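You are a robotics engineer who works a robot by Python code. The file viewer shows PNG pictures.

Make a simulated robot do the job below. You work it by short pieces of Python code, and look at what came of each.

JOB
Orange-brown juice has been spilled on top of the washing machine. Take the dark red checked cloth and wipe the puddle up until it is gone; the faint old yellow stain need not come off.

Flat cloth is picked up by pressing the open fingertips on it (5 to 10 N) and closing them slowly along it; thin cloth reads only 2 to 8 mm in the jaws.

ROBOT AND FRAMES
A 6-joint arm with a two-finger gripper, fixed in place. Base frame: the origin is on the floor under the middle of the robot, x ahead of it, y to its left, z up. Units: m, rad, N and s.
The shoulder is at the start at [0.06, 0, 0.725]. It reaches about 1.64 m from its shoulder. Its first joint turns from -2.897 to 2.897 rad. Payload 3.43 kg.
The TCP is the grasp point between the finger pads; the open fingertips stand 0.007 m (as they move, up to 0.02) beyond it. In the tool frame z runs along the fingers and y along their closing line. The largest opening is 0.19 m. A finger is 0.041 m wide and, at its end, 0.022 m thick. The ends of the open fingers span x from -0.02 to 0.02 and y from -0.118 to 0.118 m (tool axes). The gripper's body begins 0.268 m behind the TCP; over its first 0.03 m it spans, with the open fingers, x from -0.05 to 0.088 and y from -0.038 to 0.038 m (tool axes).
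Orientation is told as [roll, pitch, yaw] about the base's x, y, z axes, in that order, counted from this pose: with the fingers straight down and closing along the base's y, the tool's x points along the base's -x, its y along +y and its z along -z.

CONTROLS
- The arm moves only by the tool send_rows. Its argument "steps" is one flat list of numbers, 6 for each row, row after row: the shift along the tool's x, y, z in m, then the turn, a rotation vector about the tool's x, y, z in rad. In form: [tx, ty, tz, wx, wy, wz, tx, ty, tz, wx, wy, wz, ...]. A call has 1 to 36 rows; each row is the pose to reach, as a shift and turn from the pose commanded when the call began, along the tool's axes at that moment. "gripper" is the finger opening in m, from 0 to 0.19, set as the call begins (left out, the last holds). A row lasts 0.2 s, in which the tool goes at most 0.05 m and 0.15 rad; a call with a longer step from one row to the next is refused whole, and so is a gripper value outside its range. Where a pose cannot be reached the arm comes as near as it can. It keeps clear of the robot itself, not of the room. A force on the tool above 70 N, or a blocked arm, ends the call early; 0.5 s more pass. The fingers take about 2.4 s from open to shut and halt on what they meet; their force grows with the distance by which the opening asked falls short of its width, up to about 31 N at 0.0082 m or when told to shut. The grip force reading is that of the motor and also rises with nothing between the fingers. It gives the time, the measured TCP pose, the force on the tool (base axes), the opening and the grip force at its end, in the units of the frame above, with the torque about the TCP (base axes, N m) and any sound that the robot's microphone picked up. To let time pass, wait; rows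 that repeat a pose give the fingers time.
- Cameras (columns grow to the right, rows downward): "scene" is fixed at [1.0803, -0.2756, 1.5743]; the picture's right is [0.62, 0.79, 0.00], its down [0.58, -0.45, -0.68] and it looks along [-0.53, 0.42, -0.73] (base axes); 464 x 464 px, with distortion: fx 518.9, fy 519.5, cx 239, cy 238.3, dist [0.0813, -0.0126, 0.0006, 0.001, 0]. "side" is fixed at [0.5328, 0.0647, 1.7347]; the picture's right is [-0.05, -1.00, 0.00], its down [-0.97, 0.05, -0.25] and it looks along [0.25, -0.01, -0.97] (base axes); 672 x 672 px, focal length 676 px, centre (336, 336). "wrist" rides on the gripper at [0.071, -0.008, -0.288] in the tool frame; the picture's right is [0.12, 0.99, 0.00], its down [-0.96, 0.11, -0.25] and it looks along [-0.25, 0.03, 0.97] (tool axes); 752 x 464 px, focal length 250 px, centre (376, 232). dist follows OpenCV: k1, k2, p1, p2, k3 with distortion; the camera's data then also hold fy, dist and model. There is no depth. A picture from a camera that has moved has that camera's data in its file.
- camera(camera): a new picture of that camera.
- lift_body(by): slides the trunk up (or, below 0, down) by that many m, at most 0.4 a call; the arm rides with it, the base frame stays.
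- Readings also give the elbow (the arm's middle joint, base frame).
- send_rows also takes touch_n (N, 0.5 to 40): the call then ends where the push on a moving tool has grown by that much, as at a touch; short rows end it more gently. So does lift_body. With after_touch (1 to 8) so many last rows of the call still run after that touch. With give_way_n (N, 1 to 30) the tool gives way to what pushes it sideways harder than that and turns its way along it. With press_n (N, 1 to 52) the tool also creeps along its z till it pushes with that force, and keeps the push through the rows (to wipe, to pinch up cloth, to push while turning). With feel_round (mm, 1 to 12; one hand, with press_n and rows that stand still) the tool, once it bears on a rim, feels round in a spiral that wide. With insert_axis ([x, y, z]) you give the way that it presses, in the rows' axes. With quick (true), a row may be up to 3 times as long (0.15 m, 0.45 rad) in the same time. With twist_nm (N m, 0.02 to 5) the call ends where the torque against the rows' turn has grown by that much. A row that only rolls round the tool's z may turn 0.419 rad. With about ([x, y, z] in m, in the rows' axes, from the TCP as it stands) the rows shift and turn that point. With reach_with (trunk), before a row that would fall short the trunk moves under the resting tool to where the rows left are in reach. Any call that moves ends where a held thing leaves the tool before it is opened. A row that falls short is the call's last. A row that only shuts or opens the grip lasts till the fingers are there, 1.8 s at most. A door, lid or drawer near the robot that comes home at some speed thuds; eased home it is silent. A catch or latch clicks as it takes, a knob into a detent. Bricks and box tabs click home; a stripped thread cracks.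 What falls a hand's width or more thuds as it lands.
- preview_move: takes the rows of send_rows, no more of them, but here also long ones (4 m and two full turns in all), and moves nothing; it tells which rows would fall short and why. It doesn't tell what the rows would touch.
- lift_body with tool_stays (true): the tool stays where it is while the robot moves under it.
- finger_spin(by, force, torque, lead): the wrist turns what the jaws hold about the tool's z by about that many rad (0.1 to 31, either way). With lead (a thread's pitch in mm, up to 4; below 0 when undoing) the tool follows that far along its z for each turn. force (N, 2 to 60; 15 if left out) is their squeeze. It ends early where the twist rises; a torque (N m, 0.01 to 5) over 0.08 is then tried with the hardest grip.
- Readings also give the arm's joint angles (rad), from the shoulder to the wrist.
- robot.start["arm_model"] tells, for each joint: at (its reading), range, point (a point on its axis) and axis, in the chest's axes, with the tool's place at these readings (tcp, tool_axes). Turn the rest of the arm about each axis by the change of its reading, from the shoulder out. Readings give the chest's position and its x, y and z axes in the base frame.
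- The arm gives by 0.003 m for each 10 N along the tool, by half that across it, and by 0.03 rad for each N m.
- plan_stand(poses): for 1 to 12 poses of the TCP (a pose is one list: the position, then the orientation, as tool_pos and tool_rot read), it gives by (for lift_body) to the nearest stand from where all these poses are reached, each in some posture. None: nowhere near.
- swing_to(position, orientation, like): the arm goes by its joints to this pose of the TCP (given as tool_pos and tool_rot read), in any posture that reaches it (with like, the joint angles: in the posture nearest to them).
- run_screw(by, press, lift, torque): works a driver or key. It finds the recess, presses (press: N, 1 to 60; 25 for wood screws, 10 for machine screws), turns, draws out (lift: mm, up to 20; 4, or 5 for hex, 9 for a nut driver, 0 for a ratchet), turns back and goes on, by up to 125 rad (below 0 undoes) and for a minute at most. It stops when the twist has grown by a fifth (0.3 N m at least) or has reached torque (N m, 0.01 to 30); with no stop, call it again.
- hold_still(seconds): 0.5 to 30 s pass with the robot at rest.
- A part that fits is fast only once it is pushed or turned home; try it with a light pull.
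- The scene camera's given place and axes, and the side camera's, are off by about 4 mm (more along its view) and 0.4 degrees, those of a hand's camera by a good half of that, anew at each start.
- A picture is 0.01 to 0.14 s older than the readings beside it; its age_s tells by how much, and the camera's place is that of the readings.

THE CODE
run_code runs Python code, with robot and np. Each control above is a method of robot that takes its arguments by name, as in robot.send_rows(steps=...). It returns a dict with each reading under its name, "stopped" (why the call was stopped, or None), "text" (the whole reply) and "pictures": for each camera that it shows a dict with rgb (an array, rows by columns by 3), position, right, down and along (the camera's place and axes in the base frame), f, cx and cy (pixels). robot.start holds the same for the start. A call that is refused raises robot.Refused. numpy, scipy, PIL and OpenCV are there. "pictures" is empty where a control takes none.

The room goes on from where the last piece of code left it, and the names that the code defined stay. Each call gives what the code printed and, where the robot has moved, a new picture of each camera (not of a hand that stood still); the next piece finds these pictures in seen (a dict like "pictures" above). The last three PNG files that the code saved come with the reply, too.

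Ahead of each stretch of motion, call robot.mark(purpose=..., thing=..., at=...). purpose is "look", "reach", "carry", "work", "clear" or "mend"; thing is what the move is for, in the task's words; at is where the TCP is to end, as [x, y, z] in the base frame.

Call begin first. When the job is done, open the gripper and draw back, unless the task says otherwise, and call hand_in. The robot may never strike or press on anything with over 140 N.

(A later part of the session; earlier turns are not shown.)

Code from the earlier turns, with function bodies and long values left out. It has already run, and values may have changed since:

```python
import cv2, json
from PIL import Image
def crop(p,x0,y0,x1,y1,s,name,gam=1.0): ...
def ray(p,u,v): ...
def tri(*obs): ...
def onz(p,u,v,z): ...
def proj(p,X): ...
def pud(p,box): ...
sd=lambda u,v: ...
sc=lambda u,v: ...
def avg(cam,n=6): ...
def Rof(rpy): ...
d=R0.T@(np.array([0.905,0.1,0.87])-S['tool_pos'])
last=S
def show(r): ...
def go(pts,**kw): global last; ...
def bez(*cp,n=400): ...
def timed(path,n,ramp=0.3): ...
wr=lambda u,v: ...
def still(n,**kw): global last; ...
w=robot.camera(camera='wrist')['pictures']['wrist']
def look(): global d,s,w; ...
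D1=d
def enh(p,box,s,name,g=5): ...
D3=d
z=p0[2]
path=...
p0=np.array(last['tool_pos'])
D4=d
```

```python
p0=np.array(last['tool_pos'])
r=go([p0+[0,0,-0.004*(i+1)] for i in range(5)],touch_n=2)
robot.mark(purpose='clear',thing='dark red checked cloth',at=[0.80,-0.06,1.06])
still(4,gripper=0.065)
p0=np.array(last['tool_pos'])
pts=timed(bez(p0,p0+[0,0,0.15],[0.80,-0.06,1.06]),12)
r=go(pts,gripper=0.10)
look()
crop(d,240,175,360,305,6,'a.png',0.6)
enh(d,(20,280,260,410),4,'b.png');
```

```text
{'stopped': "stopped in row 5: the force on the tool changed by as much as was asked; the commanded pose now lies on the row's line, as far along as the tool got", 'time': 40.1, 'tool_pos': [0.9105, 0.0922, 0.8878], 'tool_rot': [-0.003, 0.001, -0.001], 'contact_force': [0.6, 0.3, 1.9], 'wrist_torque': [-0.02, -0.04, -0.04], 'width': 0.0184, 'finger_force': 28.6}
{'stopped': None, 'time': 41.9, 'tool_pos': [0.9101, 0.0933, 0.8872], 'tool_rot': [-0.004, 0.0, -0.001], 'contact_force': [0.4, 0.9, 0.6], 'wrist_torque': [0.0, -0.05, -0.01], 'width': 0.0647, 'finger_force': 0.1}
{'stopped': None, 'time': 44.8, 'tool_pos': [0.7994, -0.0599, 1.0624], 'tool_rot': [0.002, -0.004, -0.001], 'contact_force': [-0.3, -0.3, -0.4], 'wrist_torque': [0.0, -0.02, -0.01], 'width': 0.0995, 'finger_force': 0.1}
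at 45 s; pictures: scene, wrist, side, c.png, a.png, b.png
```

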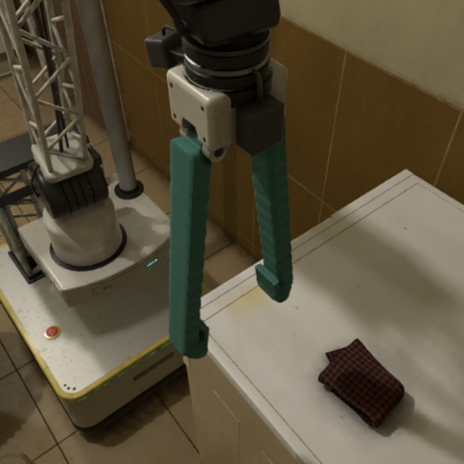

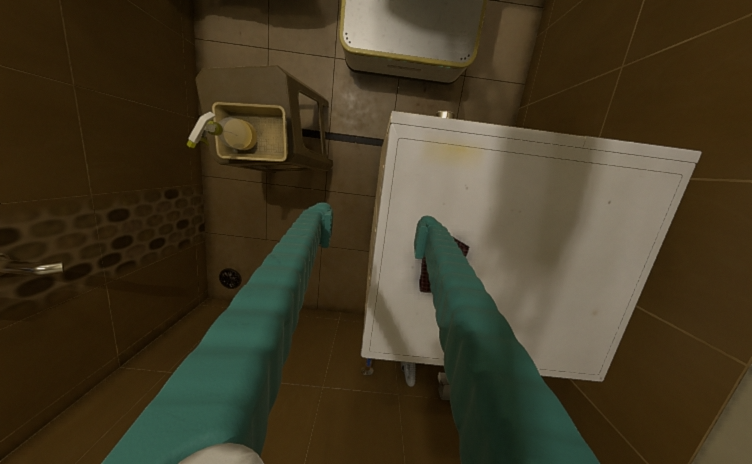

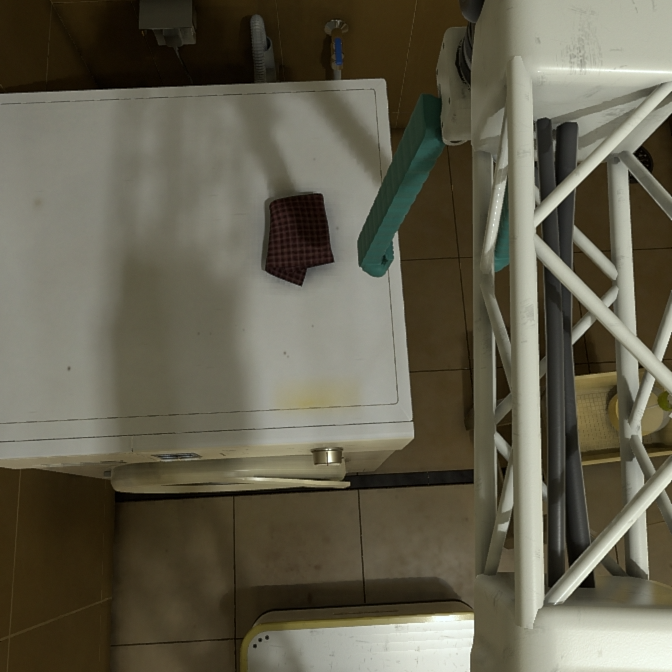

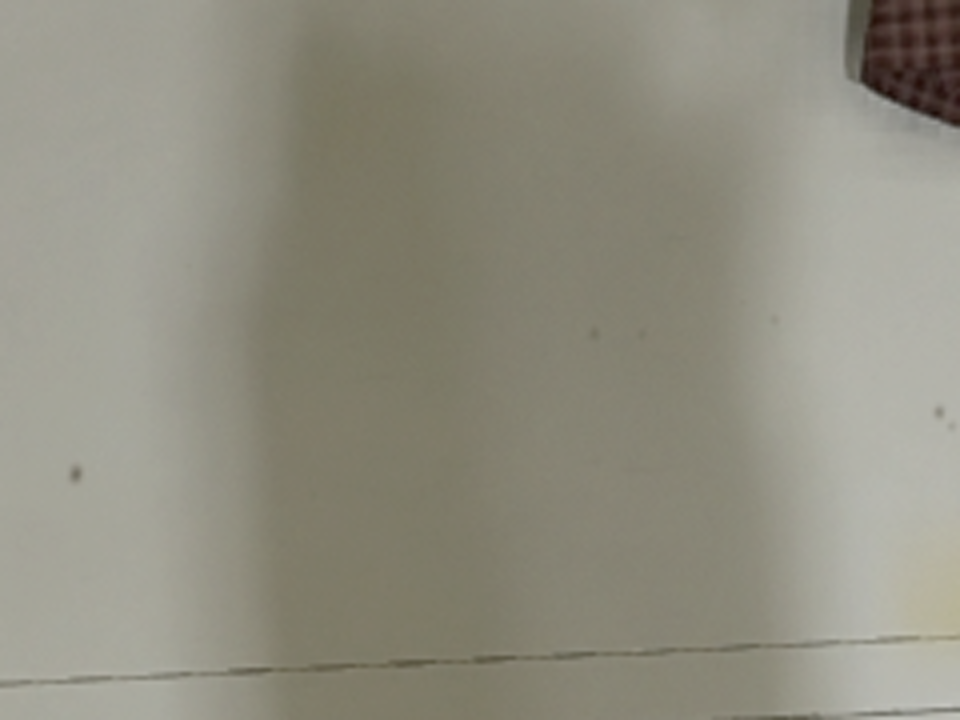

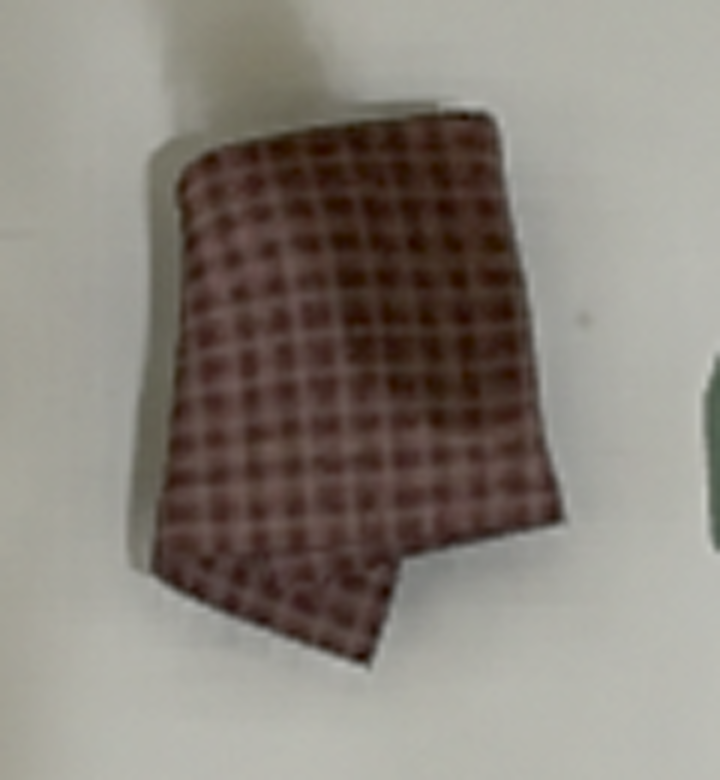

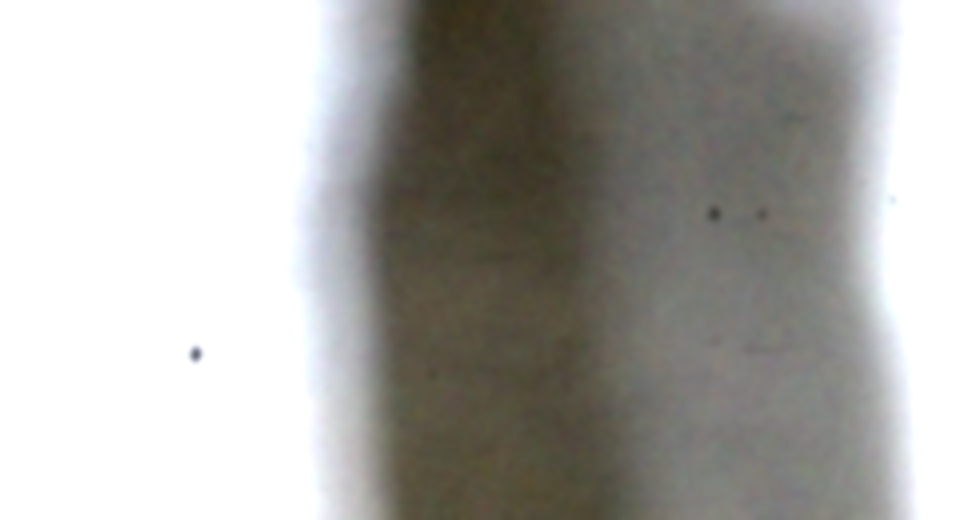

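Request:
hand_in()

```text
Handed in.
```

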